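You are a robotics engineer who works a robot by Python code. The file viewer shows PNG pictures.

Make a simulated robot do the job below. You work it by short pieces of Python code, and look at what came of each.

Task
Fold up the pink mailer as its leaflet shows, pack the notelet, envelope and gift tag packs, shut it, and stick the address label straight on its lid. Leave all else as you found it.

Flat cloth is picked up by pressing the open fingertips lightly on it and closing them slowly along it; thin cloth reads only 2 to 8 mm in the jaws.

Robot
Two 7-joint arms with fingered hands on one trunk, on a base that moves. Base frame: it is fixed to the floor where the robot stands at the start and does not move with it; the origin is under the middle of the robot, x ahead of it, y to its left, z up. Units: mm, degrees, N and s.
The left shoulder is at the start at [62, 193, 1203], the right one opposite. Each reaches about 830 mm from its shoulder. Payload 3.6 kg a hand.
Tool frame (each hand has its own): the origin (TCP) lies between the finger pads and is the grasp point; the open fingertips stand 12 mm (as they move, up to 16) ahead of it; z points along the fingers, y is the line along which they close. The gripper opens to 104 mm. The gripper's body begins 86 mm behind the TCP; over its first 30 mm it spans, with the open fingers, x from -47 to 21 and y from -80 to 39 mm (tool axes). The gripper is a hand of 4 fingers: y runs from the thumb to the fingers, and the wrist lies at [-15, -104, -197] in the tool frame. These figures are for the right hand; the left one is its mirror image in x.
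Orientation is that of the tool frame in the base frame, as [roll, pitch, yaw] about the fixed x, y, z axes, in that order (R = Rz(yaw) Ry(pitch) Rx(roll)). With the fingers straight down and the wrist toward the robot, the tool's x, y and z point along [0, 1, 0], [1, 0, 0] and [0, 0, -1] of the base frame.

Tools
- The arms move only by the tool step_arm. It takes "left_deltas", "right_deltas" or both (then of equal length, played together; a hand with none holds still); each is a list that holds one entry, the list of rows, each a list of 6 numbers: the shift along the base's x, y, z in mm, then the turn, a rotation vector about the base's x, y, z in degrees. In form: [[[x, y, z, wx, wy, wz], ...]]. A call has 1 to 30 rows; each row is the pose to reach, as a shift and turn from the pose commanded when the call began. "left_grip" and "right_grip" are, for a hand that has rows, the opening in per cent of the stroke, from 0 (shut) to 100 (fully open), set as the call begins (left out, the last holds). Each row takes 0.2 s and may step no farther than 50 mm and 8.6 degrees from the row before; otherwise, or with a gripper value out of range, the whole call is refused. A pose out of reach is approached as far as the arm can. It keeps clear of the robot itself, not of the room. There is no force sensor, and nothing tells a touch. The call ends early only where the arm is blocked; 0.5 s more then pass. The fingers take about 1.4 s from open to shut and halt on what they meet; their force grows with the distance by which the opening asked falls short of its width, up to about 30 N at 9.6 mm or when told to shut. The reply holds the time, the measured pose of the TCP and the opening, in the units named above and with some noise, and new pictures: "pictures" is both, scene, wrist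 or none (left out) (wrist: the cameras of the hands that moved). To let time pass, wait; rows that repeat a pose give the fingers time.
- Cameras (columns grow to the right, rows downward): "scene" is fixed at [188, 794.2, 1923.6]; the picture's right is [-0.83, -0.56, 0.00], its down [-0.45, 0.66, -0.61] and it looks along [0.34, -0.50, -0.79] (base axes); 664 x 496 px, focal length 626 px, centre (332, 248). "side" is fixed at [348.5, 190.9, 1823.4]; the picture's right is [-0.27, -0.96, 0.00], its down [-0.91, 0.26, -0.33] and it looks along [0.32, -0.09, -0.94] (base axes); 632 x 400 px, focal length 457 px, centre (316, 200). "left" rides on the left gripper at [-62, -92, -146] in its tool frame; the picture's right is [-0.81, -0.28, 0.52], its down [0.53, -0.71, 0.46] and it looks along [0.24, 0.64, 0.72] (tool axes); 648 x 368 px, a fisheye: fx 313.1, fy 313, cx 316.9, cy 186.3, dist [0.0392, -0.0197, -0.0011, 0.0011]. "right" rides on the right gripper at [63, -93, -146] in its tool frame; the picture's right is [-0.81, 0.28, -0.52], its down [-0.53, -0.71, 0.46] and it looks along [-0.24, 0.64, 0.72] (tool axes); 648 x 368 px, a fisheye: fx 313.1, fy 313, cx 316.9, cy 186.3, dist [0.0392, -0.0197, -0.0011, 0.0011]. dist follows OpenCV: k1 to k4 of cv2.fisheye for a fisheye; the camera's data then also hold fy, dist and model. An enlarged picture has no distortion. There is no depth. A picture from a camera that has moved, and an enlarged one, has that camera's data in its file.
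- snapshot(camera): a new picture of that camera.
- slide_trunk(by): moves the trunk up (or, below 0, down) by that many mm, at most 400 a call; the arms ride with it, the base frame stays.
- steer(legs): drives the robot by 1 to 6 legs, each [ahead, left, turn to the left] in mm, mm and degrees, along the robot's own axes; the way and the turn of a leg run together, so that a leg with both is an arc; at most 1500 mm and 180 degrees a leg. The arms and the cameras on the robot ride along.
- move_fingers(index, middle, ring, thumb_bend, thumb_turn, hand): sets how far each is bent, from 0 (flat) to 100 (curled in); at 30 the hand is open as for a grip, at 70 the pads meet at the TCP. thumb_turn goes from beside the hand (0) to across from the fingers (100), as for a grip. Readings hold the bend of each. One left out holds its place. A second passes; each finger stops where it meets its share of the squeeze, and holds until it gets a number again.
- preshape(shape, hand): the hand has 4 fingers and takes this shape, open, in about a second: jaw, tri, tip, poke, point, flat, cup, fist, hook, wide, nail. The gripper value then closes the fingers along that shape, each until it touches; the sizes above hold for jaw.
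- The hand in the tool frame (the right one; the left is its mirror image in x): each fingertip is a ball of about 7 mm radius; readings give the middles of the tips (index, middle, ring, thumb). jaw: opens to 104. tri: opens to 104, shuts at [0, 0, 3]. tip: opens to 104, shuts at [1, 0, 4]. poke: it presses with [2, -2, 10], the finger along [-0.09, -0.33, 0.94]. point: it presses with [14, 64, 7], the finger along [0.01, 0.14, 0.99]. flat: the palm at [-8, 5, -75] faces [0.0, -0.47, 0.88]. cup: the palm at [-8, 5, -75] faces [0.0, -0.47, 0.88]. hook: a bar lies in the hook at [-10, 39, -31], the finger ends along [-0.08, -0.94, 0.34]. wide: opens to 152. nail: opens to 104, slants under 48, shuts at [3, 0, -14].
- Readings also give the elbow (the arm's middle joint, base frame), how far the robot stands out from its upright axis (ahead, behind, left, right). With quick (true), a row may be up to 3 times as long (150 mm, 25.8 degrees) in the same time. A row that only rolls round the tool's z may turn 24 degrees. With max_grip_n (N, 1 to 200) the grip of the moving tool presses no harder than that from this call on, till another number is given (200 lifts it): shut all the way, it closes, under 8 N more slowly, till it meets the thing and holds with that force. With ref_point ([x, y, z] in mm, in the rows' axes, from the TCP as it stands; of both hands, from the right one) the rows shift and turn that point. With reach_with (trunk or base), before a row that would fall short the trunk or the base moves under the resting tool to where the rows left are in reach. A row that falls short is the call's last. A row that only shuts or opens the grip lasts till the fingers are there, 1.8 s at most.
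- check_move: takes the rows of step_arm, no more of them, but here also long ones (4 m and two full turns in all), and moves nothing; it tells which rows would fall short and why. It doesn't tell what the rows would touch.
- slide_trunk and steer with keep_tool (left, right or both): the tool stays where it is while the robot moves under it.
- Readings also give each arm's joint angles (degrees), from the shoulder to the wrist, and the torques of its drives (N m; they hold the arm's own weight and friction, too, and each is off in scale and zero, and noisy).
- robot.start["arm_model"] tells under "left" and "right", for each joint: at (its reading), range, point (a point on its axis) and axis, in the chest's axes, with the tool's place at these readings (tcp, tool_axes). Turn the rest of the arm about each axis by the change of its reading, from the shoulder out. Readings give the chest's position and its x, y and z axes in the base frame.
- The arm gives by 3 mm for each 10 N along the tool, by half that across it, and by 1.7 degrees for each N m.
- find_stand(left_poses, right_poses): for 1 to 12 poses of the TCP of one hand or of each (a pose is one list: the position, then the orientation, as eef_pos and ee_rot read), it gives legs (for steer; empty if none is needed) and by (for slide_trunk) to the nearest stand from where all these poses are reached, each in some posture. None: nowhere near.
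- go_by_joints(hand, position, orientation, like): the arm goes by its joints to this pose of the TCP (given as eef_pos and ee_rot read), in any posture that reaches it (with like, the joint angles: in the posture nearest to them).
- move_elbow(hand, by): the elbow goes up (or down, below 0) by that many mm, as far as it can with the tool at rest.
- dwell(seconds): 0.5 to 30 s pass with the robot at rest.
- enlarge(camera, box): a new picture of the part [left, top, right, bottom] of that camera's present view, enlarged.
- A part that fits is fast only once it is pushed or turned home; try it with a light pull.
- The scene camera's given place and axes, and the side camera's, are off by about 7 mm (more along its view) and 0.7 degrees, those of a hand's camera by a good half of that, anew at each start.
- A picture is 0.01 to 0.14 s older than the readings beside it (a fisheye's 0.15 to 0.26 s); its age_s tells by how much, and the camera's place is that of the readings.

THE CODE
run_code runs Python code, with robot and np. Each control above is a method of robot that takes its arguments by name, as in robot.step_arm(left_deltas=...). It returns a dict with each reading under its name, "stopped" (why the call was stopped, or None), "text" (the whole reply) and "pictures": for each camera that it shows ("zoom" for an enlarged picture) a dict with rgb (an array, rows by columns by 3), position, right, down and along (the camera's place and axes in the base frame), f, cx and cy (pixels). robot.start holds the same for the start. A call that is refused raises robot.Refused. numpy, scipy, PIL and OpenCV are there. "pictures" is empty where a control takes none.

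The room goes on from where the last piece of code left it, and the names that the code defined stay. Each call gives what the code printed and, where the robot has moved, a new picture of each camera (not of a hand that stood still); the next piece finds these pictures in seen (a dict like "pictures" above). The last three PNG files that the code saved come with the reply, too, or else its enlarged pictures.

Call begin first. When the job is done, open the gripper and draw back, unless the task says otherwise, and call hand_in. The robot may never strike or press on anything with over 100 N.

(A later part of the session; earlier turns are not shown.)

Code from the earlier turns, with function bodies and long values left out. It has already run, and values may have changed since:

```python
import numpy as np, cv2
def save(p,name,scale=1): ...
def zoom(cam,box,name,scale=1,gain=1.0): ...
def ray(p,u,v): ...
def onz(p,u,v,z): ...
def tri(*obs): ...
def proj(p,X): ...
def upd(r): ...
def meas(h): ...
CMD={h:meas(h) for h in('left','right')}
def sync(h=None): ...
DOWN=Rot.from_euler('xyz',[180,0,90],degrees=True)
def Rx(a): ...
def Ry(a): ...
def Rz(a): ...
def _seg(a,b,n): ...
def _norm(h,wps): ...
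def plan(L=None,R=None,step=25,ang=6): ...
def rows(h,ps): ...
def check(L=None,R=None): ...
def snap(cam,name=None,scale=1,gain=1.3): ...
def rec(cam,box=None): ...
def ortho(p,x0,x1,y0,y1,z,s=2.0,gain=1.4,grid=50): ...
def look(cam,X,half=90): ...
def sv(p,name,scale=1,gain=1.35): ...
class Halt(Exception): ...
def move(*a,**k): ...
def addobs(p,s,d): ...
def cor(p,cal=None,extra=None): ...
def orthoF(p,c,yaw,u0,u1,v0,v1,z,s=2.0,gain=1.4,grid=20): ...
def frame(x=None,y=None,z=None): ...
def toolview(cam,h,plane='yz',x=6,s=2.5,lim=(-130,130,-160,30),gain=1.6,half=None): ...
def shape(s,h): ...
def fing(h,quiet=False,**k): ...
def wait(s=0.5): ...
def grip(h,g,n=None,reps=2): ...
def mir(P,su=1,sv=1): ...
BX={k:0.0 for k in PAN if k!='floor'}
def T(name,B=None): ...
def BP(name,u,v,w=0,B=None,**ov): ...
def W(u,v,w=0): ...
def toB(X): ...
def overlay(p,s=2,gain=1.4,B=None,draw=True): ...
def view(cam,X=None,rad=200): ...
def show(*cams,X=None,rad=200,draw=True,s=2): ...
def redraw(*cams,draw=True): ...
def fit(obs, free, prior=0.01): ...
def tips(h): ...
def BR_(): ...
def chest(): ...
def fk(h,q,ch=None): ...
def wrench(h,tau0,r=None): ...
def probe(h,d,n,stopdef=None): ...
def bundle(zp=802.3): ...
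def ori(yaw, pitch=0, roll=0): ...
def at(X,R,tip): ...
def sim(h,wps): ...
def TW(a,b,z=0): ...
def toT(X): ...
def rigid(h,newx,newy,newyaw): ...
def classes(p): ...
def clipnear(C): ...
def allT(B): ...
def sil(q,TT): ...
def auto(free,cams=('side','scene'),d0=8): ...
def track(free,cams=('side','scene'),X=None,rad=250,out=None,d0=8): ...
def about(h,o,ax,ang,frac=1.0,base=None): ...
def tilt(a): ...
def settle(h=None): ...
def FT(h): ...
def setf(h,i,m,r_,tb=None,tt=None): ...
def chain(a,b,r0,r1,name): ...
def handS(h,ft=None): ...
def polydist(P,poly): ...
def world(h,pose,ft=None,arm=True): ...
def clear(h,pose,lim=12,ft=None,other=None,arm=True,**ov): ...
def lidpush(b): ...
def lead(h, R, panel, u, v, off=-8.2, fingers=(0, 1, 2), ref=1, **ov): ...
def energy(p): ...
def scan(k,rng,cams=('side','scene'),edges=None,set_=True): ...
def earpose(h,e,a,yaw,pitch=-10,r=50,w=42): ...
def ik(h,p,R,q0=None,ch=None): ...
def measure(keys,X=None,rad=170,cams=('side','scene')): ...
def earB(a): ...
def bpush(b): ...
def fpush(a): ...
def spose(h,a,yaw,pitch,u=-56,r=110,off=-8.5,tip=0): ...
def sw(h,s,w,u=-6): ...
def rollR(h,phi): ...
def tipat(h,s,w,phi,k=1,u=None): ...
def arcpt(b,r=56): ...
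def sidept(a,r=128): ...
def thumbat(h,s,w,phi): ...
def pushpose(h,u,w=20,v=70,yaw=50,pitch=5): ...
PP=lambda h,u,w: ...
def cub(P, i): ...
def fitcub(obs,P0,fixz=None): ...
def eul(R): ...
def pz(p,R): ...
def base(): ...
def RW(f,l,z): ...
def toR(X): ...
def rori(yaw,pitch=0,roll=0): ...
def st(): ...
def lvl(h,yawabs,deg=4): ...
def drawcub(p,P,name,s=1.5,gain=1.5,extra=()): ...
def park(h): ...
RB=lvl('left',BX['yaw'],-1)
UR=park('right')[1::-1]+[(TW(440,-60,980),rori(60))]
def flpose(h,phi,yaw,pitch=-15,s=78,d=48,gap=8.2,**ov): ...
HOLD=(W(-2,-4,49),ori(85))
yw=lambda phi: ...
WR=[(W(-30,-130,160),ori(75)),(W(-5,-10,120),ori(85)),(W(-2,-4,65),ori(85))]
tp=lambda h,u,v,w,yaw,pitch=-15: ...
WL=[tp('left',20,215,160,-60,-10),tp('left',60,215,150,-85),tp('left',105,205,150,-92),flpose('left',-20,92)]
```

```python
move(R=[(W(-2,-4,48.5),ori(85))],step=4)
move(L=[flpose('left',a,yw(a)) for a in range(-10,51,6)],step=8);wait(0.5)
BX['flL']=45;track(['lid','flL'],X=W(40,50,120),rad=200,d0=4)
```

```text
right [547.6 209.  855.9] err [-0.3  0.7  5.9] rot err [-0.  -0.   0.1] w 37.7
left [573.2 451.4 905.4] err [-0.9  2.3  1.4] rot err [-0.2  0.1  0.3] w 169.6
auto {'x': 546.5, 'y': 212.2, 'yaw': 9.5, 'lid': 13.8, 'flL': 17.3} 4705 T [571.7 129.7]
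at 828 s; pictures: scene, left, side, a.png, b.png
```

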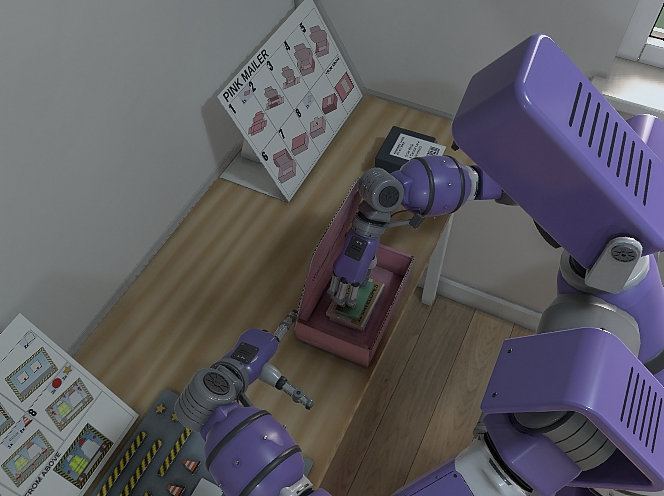

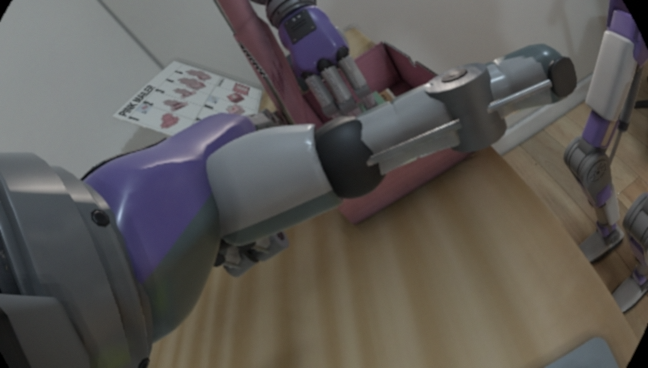

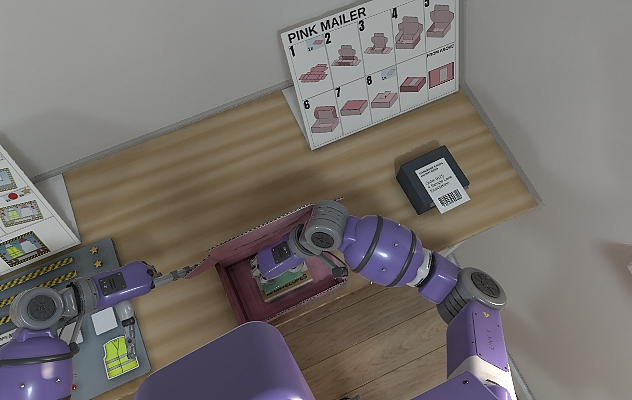

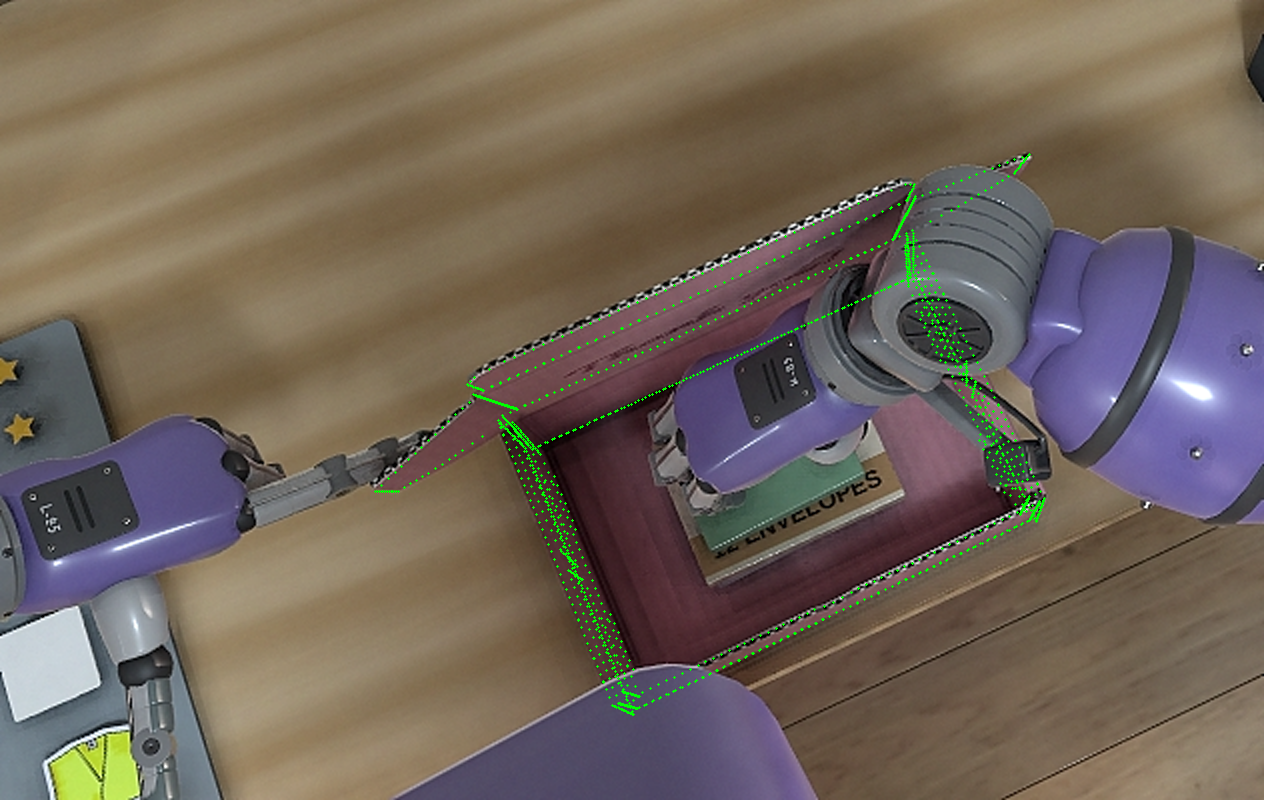

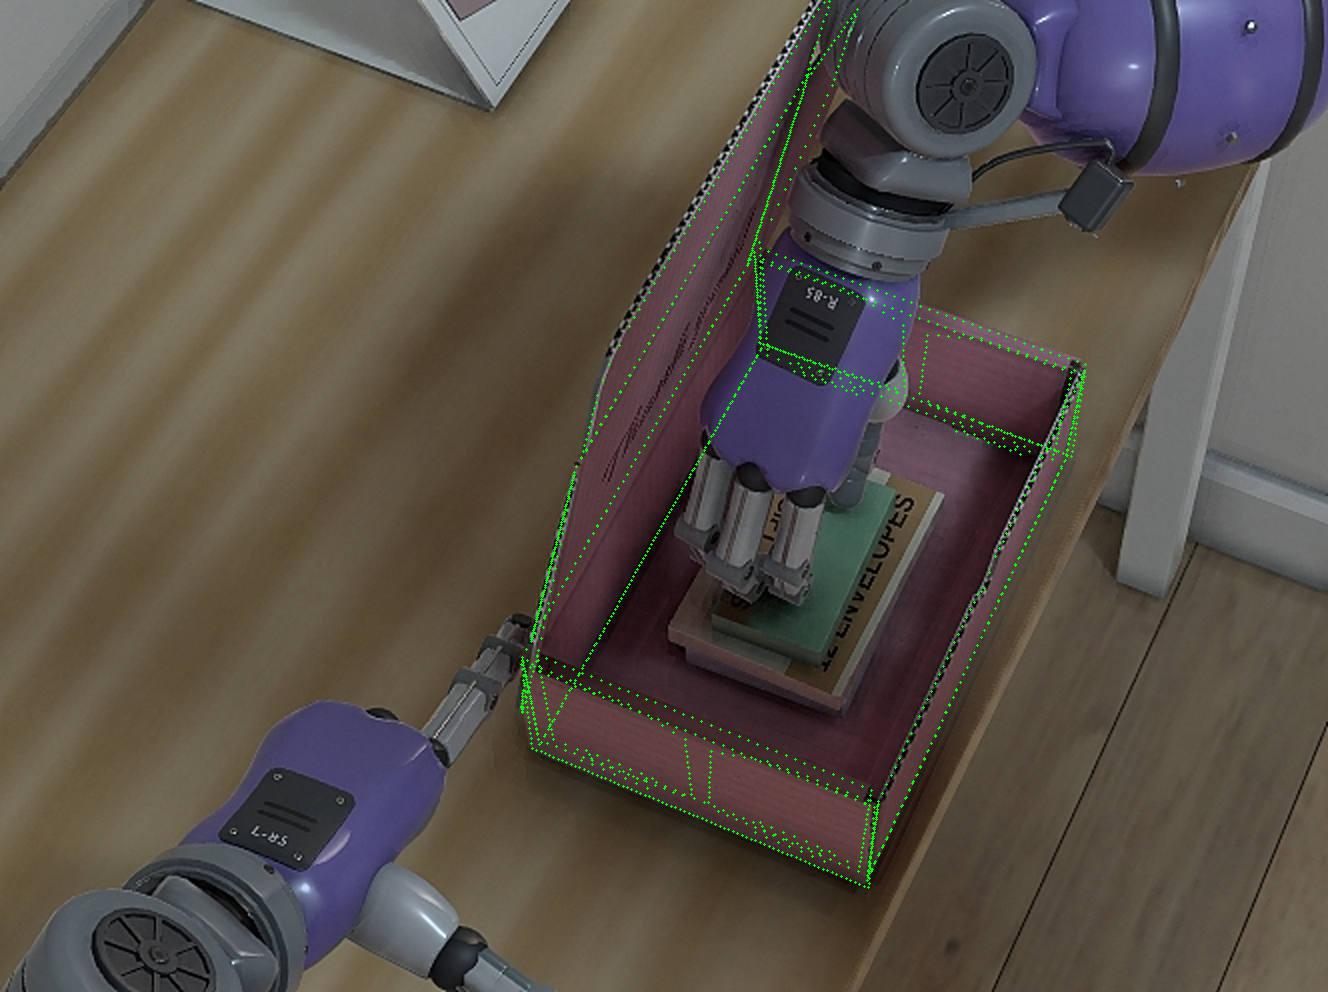

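```python
def inpanel(k,X,**ov):
    Rm,t=T(k,dict(BX,**ov));return (np.array(X)-t)@Rm
print(inpanel('flL',tips('left')[0])-[147.5,107,0],FT('left')[0])
p0,R0=CMD['right'];move(R=[(p0+[0,0,-2],R0)],step=4)
P=[flpose('left',a,yw(a),d=52) for a in range(20,63,6)]
move(L=P,step=6);wait(0.5)
BX['flL']=55;track(['lid','flL'],X=W(40,50,120),rad=200,d0=4)
print(inpanel('flL',tips('left')[0])-[147.5,107,0],FT('left')[0])
```

```text
[81.4 36.7 -5.8] [ -9.6  95.5 -23.3]
right [547.5 208.6 854.7] err [-0.4  0.3  6.7] rot err [-0.1 -0.   0.1] w 38.2
left [534.3 441.7 888.5] err [-1.9  0.8  0.1] rot err [-0.2 -0.2 -0.1] w 169.8
auto {'x': 546.5, 'y': 210.8, 'yaw': 10.3, 'lid': 10.9, 'flL': 55.6} 8071 T [571.5 128.4]
[73.2 57.6 -1.1] [-20.6  96.5 -26.3]
at 835 s; pictures: scene, left, side, a.png, b.png
```

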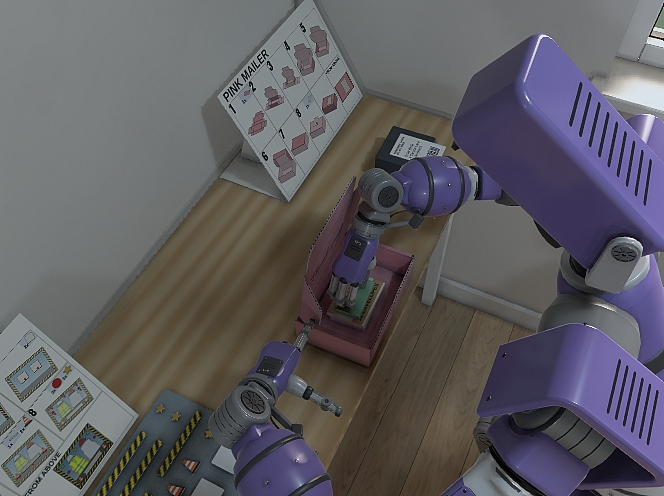

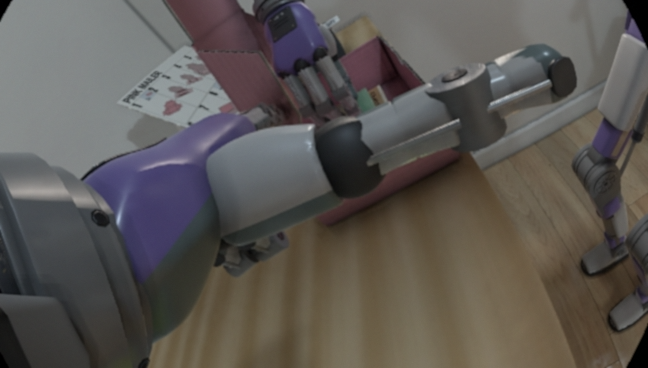

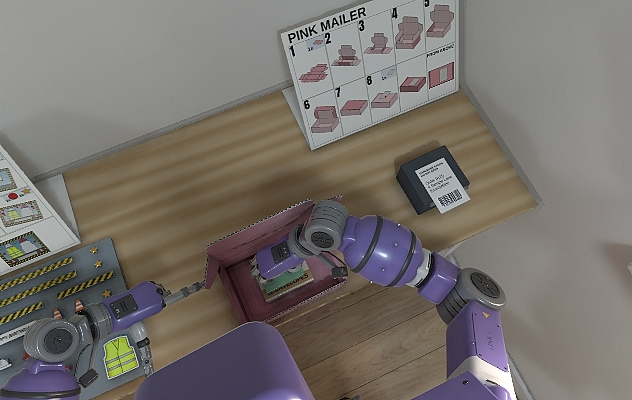

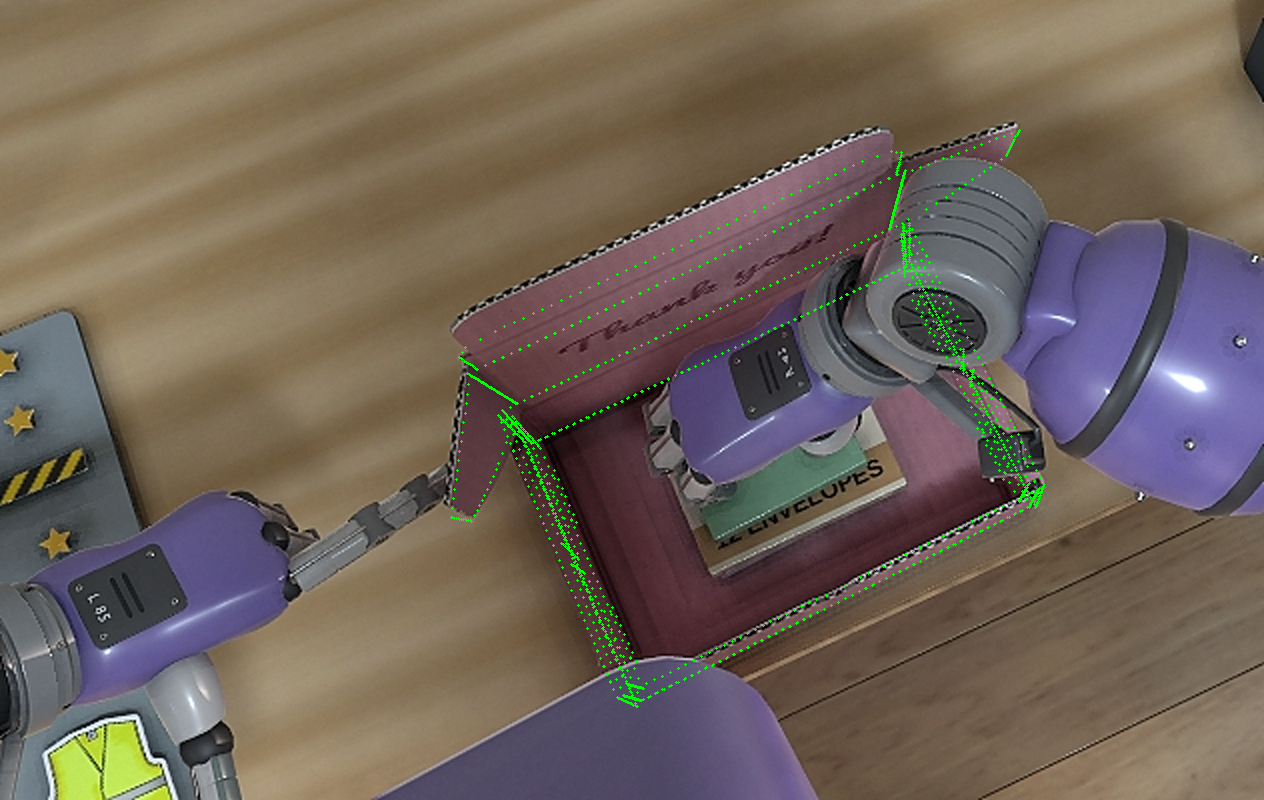

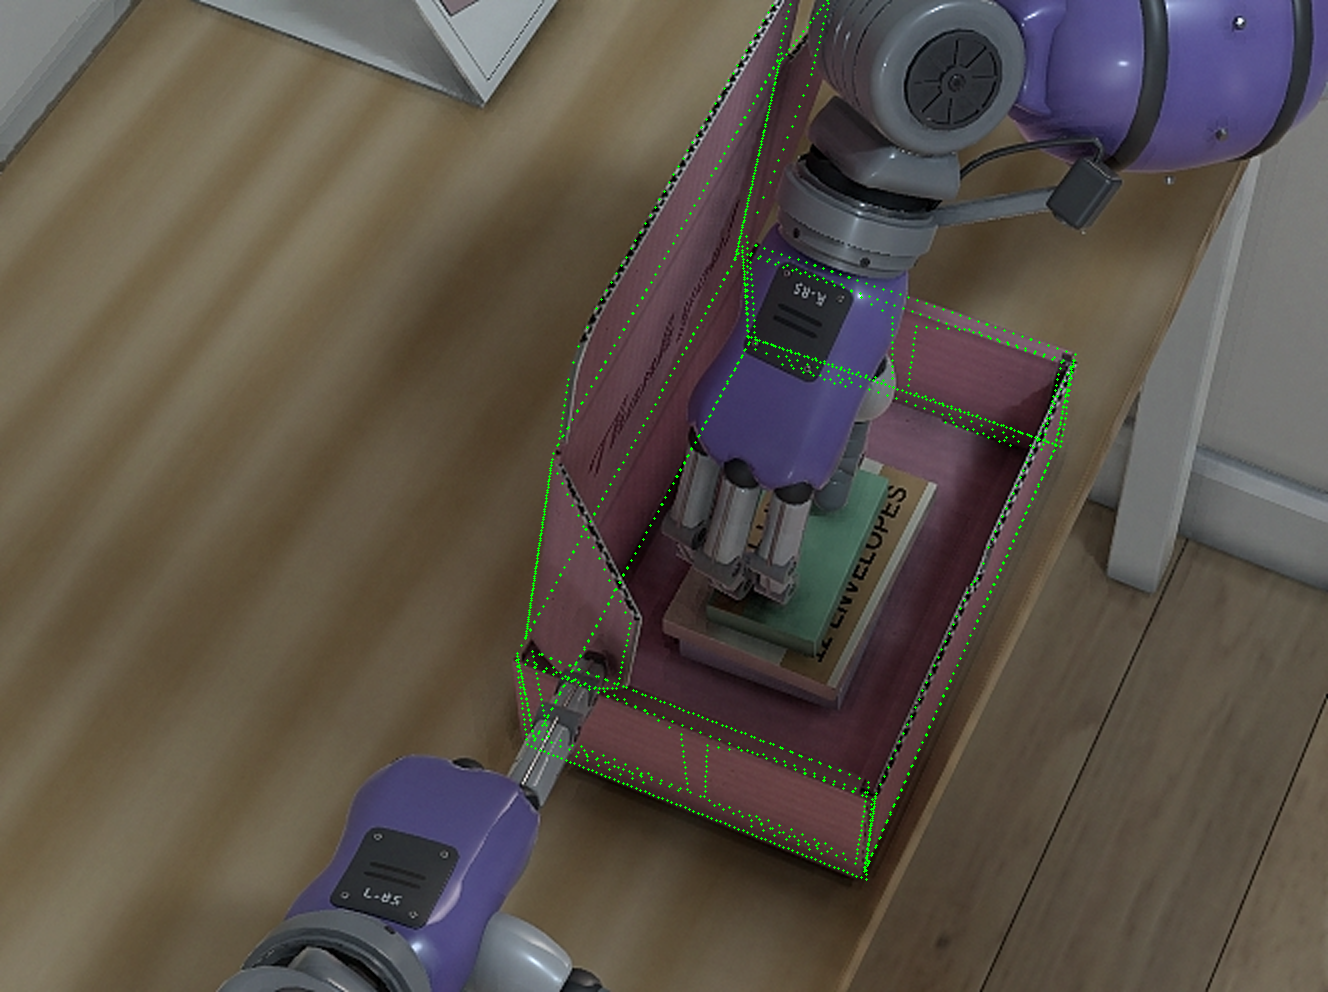

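```python
P=[flpose('left',a,yw(a),d=np.interp(a,[60,75],[50,44]),gap=5,lid=np.interp(a,[60,90],[10,6])) for a in range(62,93,5)]
move(L=P,step=6);wait(0.5)
BX['flL']=88;BX['lid']=6;track(['lid','flL'],X=W(40,50,120),rad=200,d0=4)
print(inpanel('flL',tips('left')[0])-[147.5,107,0],FT('left')[0])
```

```text
left [533.1 410.8 896.6] err [ 0.3  0.3 -1.3] rot err [-0.1 -0.  -0.2] w 168.6
auto {'x': 546.0, 'y': 210.8, 'yaw': 9.7, 'lid': 5.3, 'flL': 36.3} 4672 T [571.  128.5]
[73.4 27.2 26.9] [-12.   96.6 -23.5]
at 838 s; pictures: scene, right, left, side, a.png, b.png
```

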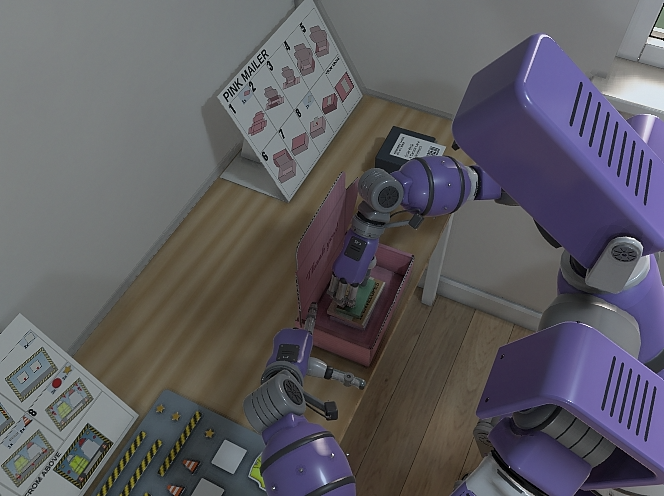

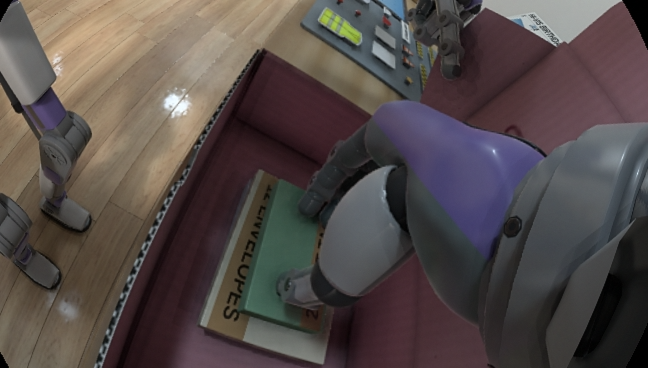

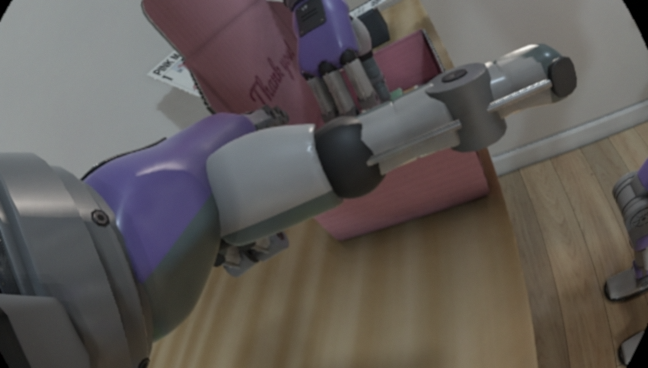

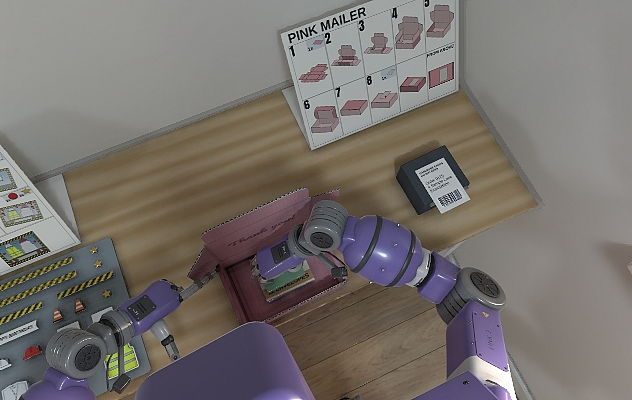

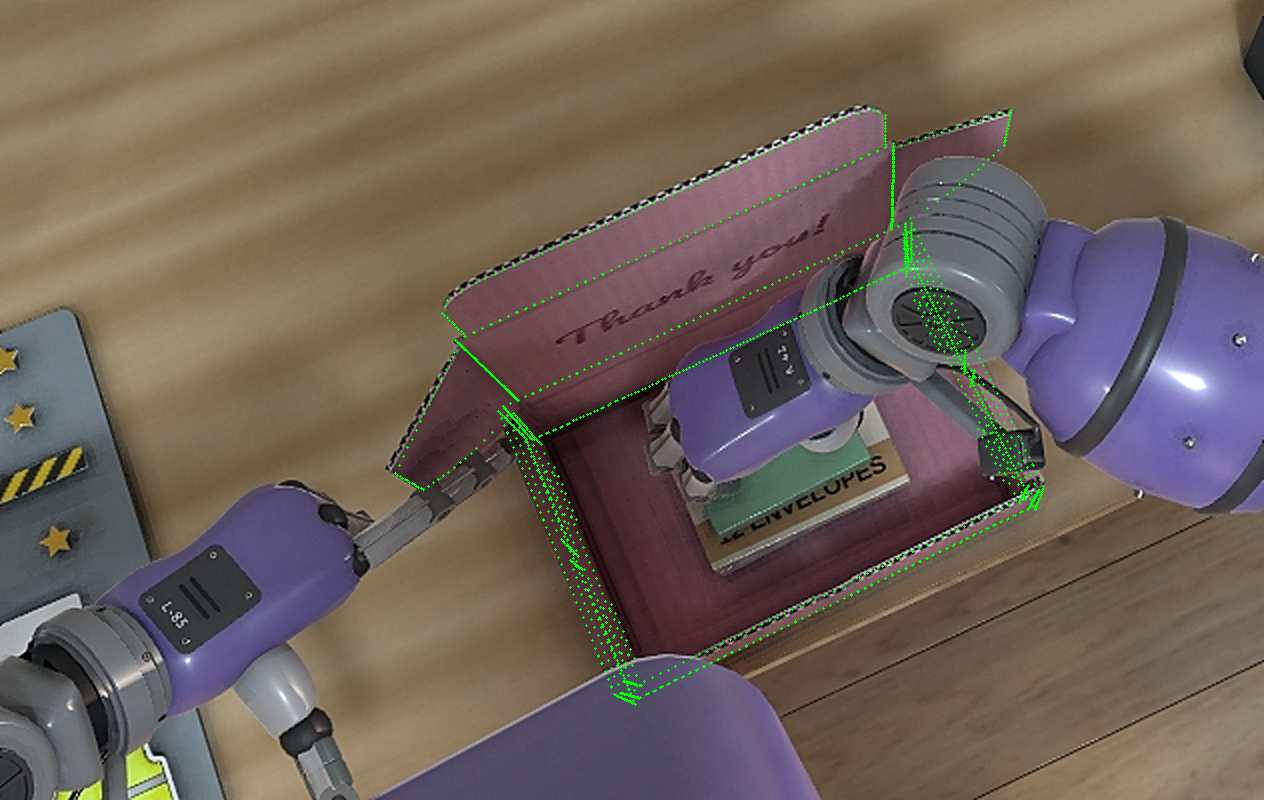

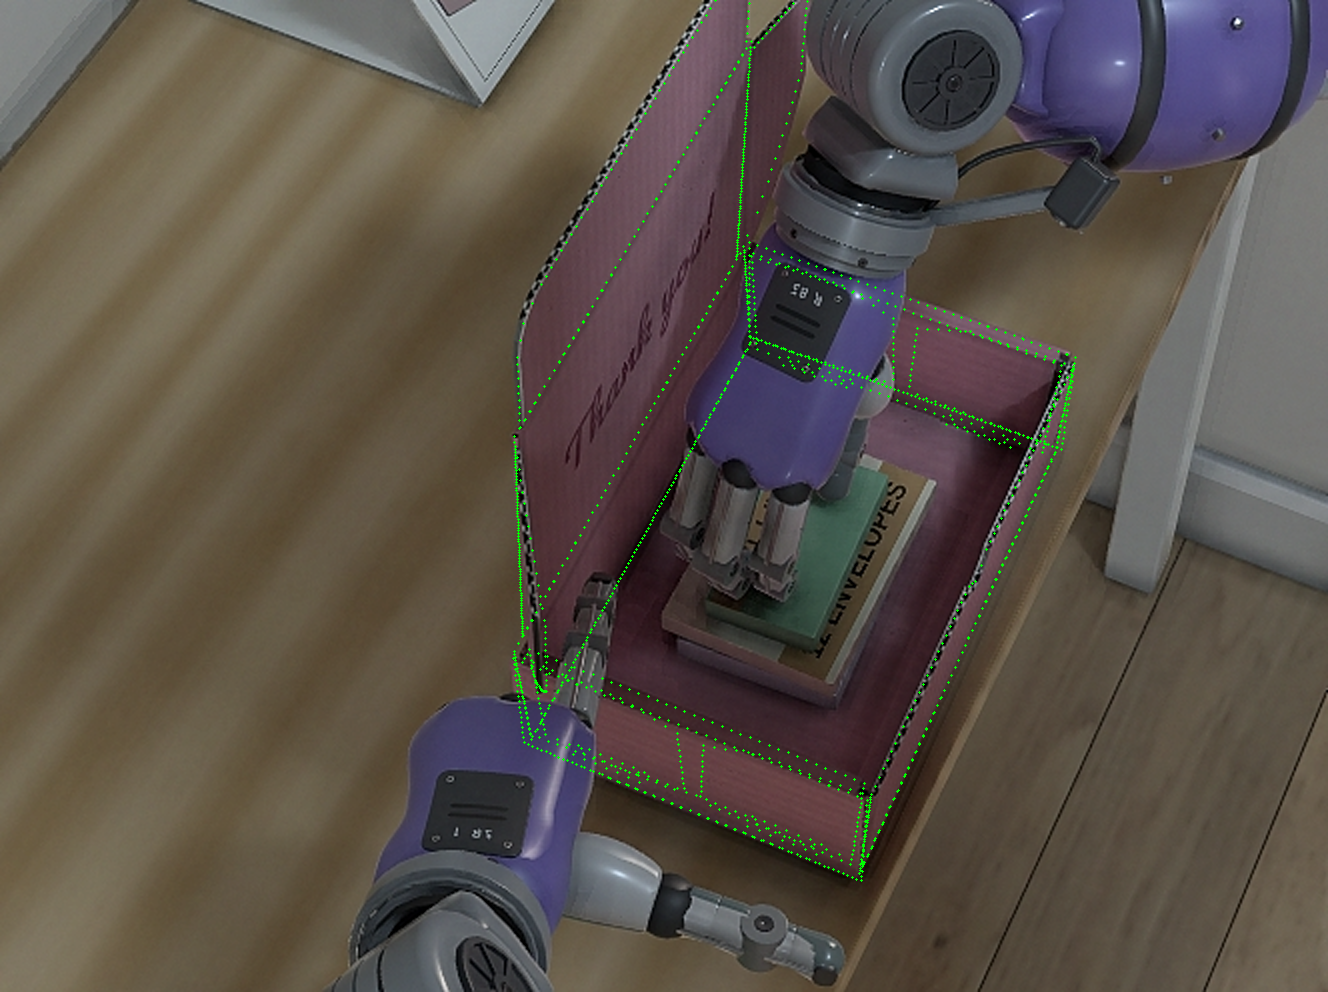

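```python
move(L=[tp('left',5,160,150,-72),tp('left',10,230,155,-75)],step=12)
setf('left',8,11,8,0,0)
def hs(h,yaw,down=8,roll=85):
    sg=1 if h=='left' else -1
    return BR_()*Rz(-sg*yaw)*Ry(down)*Rx(-sg*roll)*Ry(-38)*DOWN
def flp(h,phi,yaw,s=85,d=42,gap=8.2,**ov):
    k='flL' if h=='left' else 'flR';sg=1 if h=='left' else -1
    return at(BP(k,147.5+s,sg*(107+d),-gap,**{k:phi},**ov),hs(h,yaw),FT(h)[1])
yw=lambda phi: np.interp(phi,[-20,0,36,90,125],[100,95,72,40,22])
for phi in(20,36,60,90,110,125):
    print(phi,end=' ');clear('left',flp('left',phi,yw(phi)),lim=12,other=meas('right'),flL=max(phi,36))
PRE=[at(W(30,235,165),hs('left',72,8,45),FT('left')[1]),at(W(75,205,158),hs('left',80),FT('left')[1]),flp('left',18,yw(18))]
for w in PRE: clear('left',w,lim=25)
sim('left',PRE+[flp('left',phi,yw(phi)) for phi in(36,60,90,125)]);r=check(L=PRE+[flp('left',phi,yw(phi)) for phi in(36,60,90,125)])
```

```text
left [490.8 523.3 907. ] err [-0.5 -0.1 -1.8] rot err [-0.1 -0.2  0.3] w 168.6
left [7.0, 11.0, 8.0, 0.0, 3.0] [[-9.3, 87.4, -15.3], [10.0, 90.7, -5.9], [30.8, 88.7, -15.6], [-106.1, -46.1, -90.4]]
20 flL:middle3 11
36 flL:middle3 0 | flL:index3 6 | flL:middle2 10 | flL:ring3 10
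60 flL:middle3 0 | flL:index3 6 | flL:ring3 12
90 flL:middle3 0 | flL:index3 6
110 flL:middle3 -0 | flL:index3 6
125 flL:middle3 0 | flL:index3 6
free
free
flL:middle3 13 | flL:index3 20 | flL:ring3 24
[ 37.  64. -26.  94. 138. -66. -44.] 0.0 elbow [ 149.8  697.  1077.3] wrist [ 434.1  695.  1022.2]
[ 59.  49. -39.  70. 140. -86. -10.] 0.0 elbow [ 240.4  658.5 1048.1] wrist [523.4 689.4 995. ]
[ 61.  45. -42.  73. 137. -82.  -7.] 0.0 elbow [ 258.5  642.  1037.6] wrist [544.5 637.2 993.1]
[ 48.  53. -37.  92. 139. -62.  -5.] 0.0 elbow [ 198.5  666.2 1037.7] wrist [480.2 617.  992.5]
[ 34.  59. -34. 111. 138. -36.  -3.] 0.0 elbow [ 145.9  680.2 1046.6] wrist [408.9 572.2 991.9]
[ 34.  63. -49. 128. 139.   2.  -6.] 0.0 elbow [ 137.8  686.4 1056.3] wrist [342.7 492.4 991.5]
[ 35.  48. -60. 135. 144.  36. -23.] 0.0 elbow [155.9 637.6 993.7] wrist [310.3 392.7 991.6]
every row is in reach
left fingertips at the last pose, as now bent (base frame): [[563.0, 311.0, 977.0], [567.0, 306.0, 955.0], [559.0, 316.0, 937.0], [422.0, 309.0, 1092.0]]
at 846 s; pictures: scene, left, side
```

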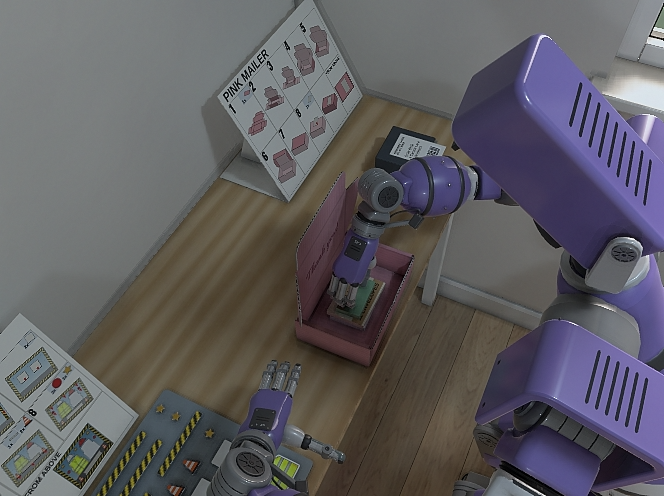

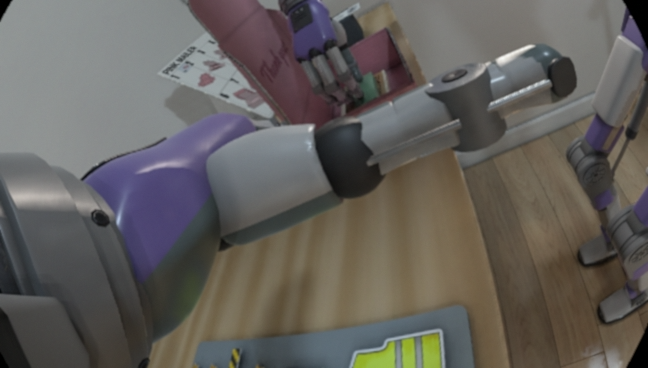

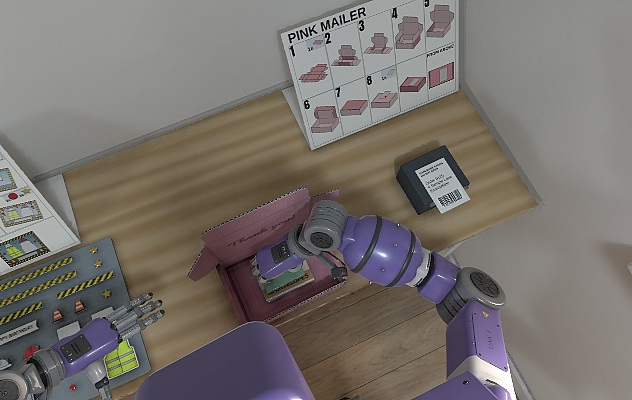

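```python
setf('left',18,8,20,0,0)
for phi in(36,90,125):
    print(phi,end=' ');clear('left',flp('left',phi,yw(phi)),lim=12,other=meas('right'),flL=max(phi,36))
PRE=[at(W(30,235,165),hs('left',72,8,45),FT('left')[1]),at(W(75,205,158),hs('left',80),FT('left')[1]),flp('left',15,yw(15))]
move(L=PRE,step=20,ang=6)
BX['lid']=5.5
move(L=[flp('left',a,yw(a),lid=np.interp(a,[36,55,90],[5.5,9,6])) for a in range(25,86,6)],step=7);wait(0.5)
BX['flL']=84;track(['lid','flL'],X=W(40,50,120),rad=200,d0=4)
print([(inpanel('flL',t)-[147.5,107,0]).round(0) for t in tips('left')[:3]],FT('left')[:3])
```

```text
left [18.0, 8.0, 20.0, 5.0, 0.0] [[-7.8, 75.8, -5.9], [10.5, 95.1, -9.9], [28.8, 74.2, -5.0], [-108.2, -43.8, -89.5]]
36 flL:index3 -8 | flL:ring3 -6 | flL:index2 -1 | flL:middle3 0 | flL:ring2 6 | flL:middle2 9
90 flL:index3 -6 | flL:ring3 -1 | flL:middle3 0 | flL:index2 7
125 flL:index3 -1 | flL:middle3 0 | flL:ring3 6 | OTHER middle1:ring3 35
left [512.2 419.4 972. ] err [ 1.5 -0.1  0.1] rot err [ 0.1 -0.3  0.1] w 161.2
left [465.3 315.9 969. ] err [ 0.2  1.5 -0.3] rot err [-0.1 -0.3  0.1] w 164.9
auto {'x': 546.2, 'y': 209.9, 'yaw': 9.9, 'lid': 8.5, 'flL': 90.8} 4473 T [571.1 127.5]
[array([115.,  59.,  -7.]), array([ 87.,  37., -15.]), array([ 72.,  60., -17.])] [[-14.7  69.7  -2.4]
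 [ 10.5  95.1  -9.9]
 [ 28.9  74.7  -6.5]]
at 858 s; pictures: scene, left, side, a.png, b.png
```

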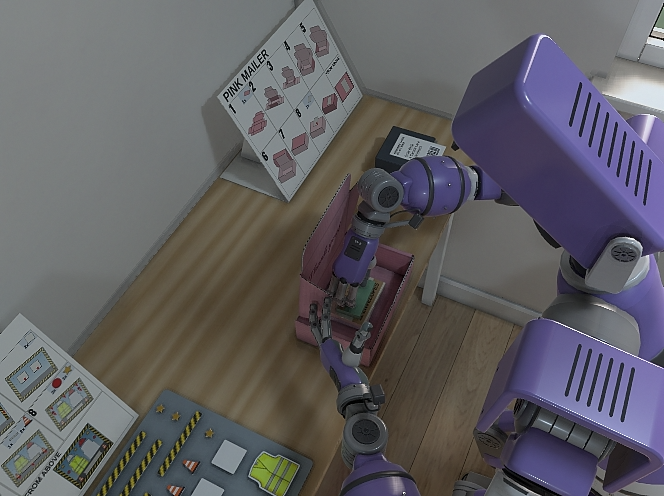

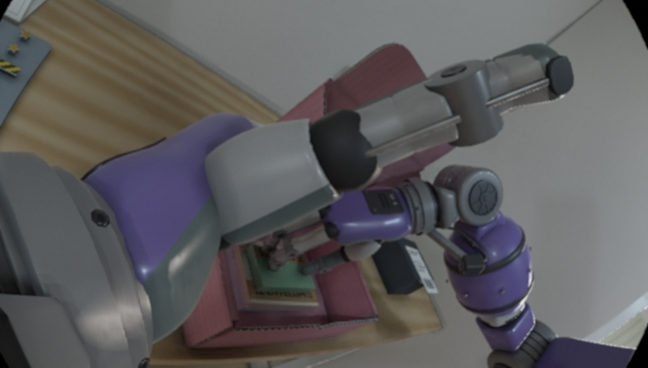

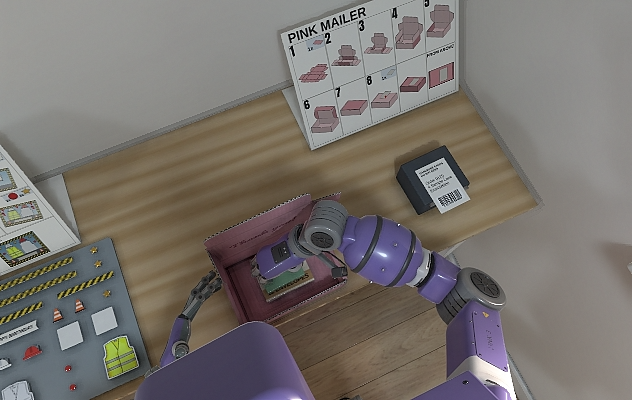

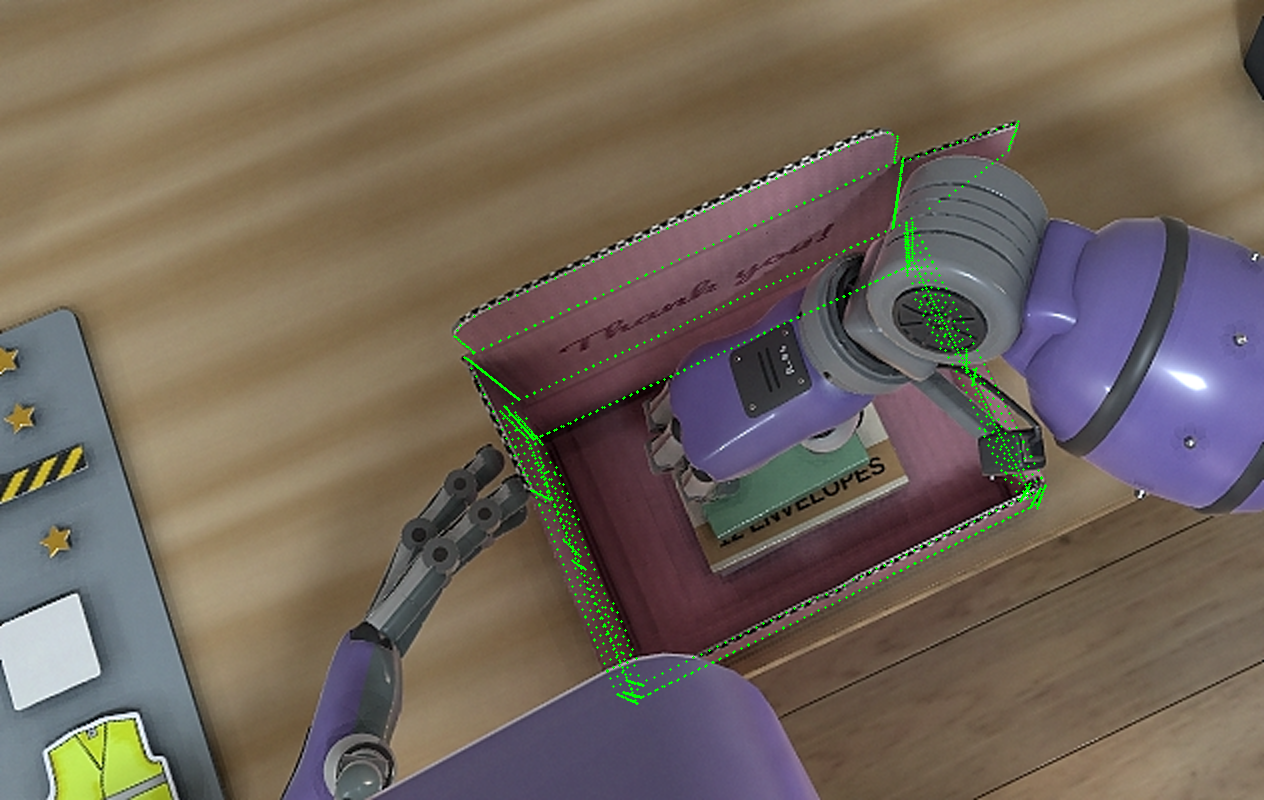

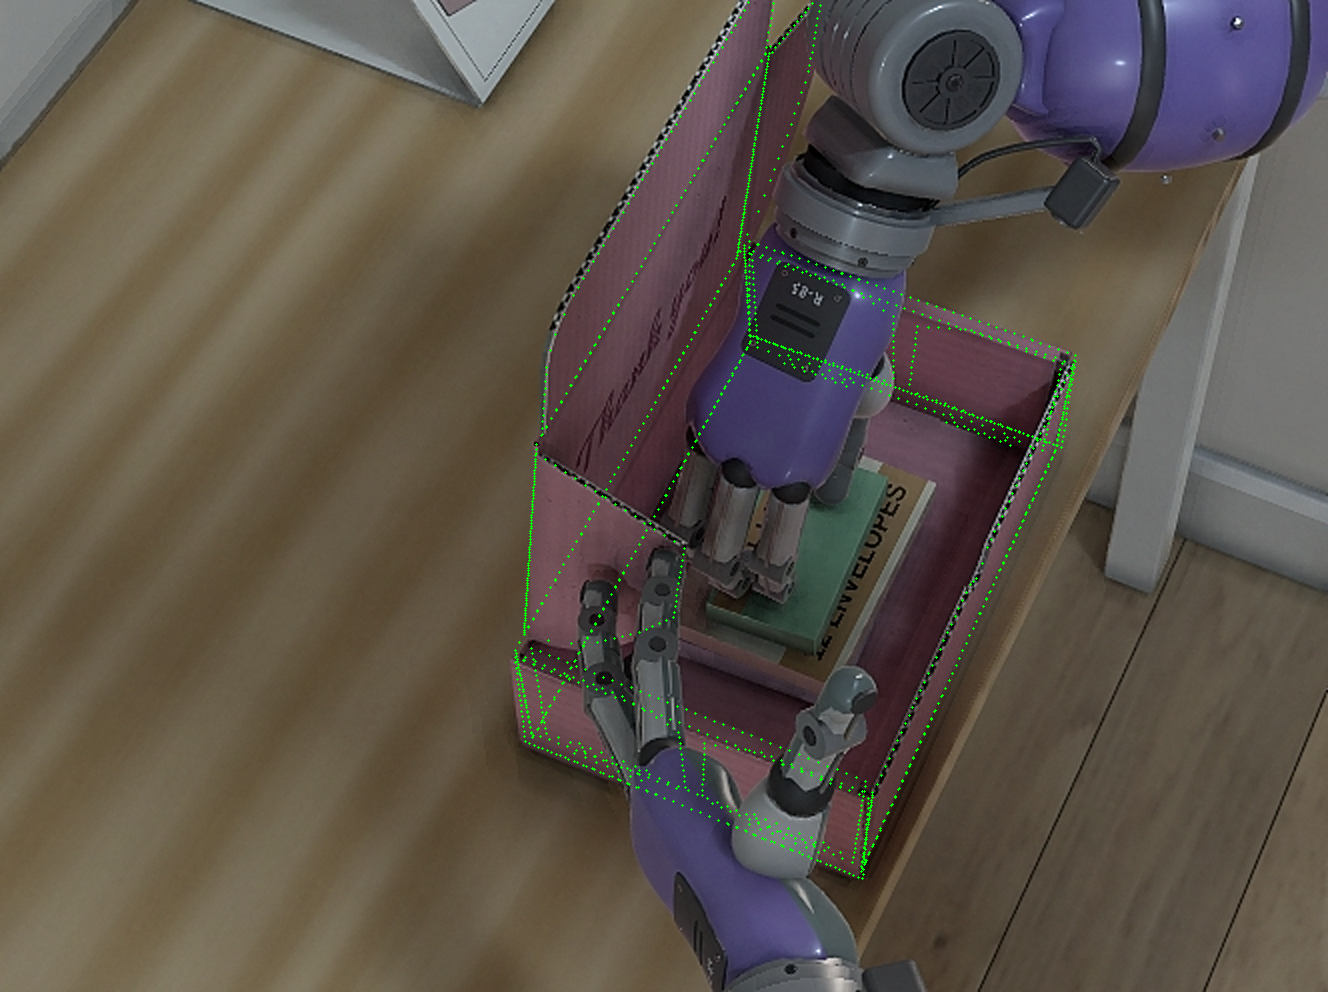

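```python
move(L=[flp('left',a,yw(a),lid=6,d=40) for a in range(88,107,3)],step=5);wait(0.5)
BX['flL']=108;track(['lid','flL'],X=W(40,50,120),rad=200,d0=3,out=['scene'])
print([(inpanel('flL',t)-[147.5,107,0]).round(0) for t in tips('left')[:3]])
import shutil;shutil.copy('a.png','c.png')
move(L=[flp('left',a,yw(a),lid=6,d=42) for a in range(100,55,-8)]+[flp('left',60,yw(60),gap=30)],step=8);wait(0.6)
BX['flL']=84;track(['lid','flL'],X=W(40,50,120),rad=200,d0=3)
```

```text
left [473.7 283.1 969.8] err [-0.5  2.1  0.1] rot err [0.1 0.  0.1] w 155.7
auto {'x': 546.8, 'y': 210.5, 'yaw': 9.9, 'lid': 7.8, 'flL': 112.8} 4568 T [571.7 128. ]
[array([114.,  60.,  -9.]), array([ 86.,  36., -14.]), array([ 71.,  58., -20.])]
left [476.2 377.3 968.8] err [ 1.   1.3 -1.1] rot err [ 0.2  0.  -0.1] w 155.0
auto {'x': 546.3, 'y': 210.7, 'yaw': 9.9, 'lid': 6.1, 'flL': 76.9} 4342 T [571.3 128.3]
at 865 s; pictures: scene, left, side, c.png, a.png, b.png
```

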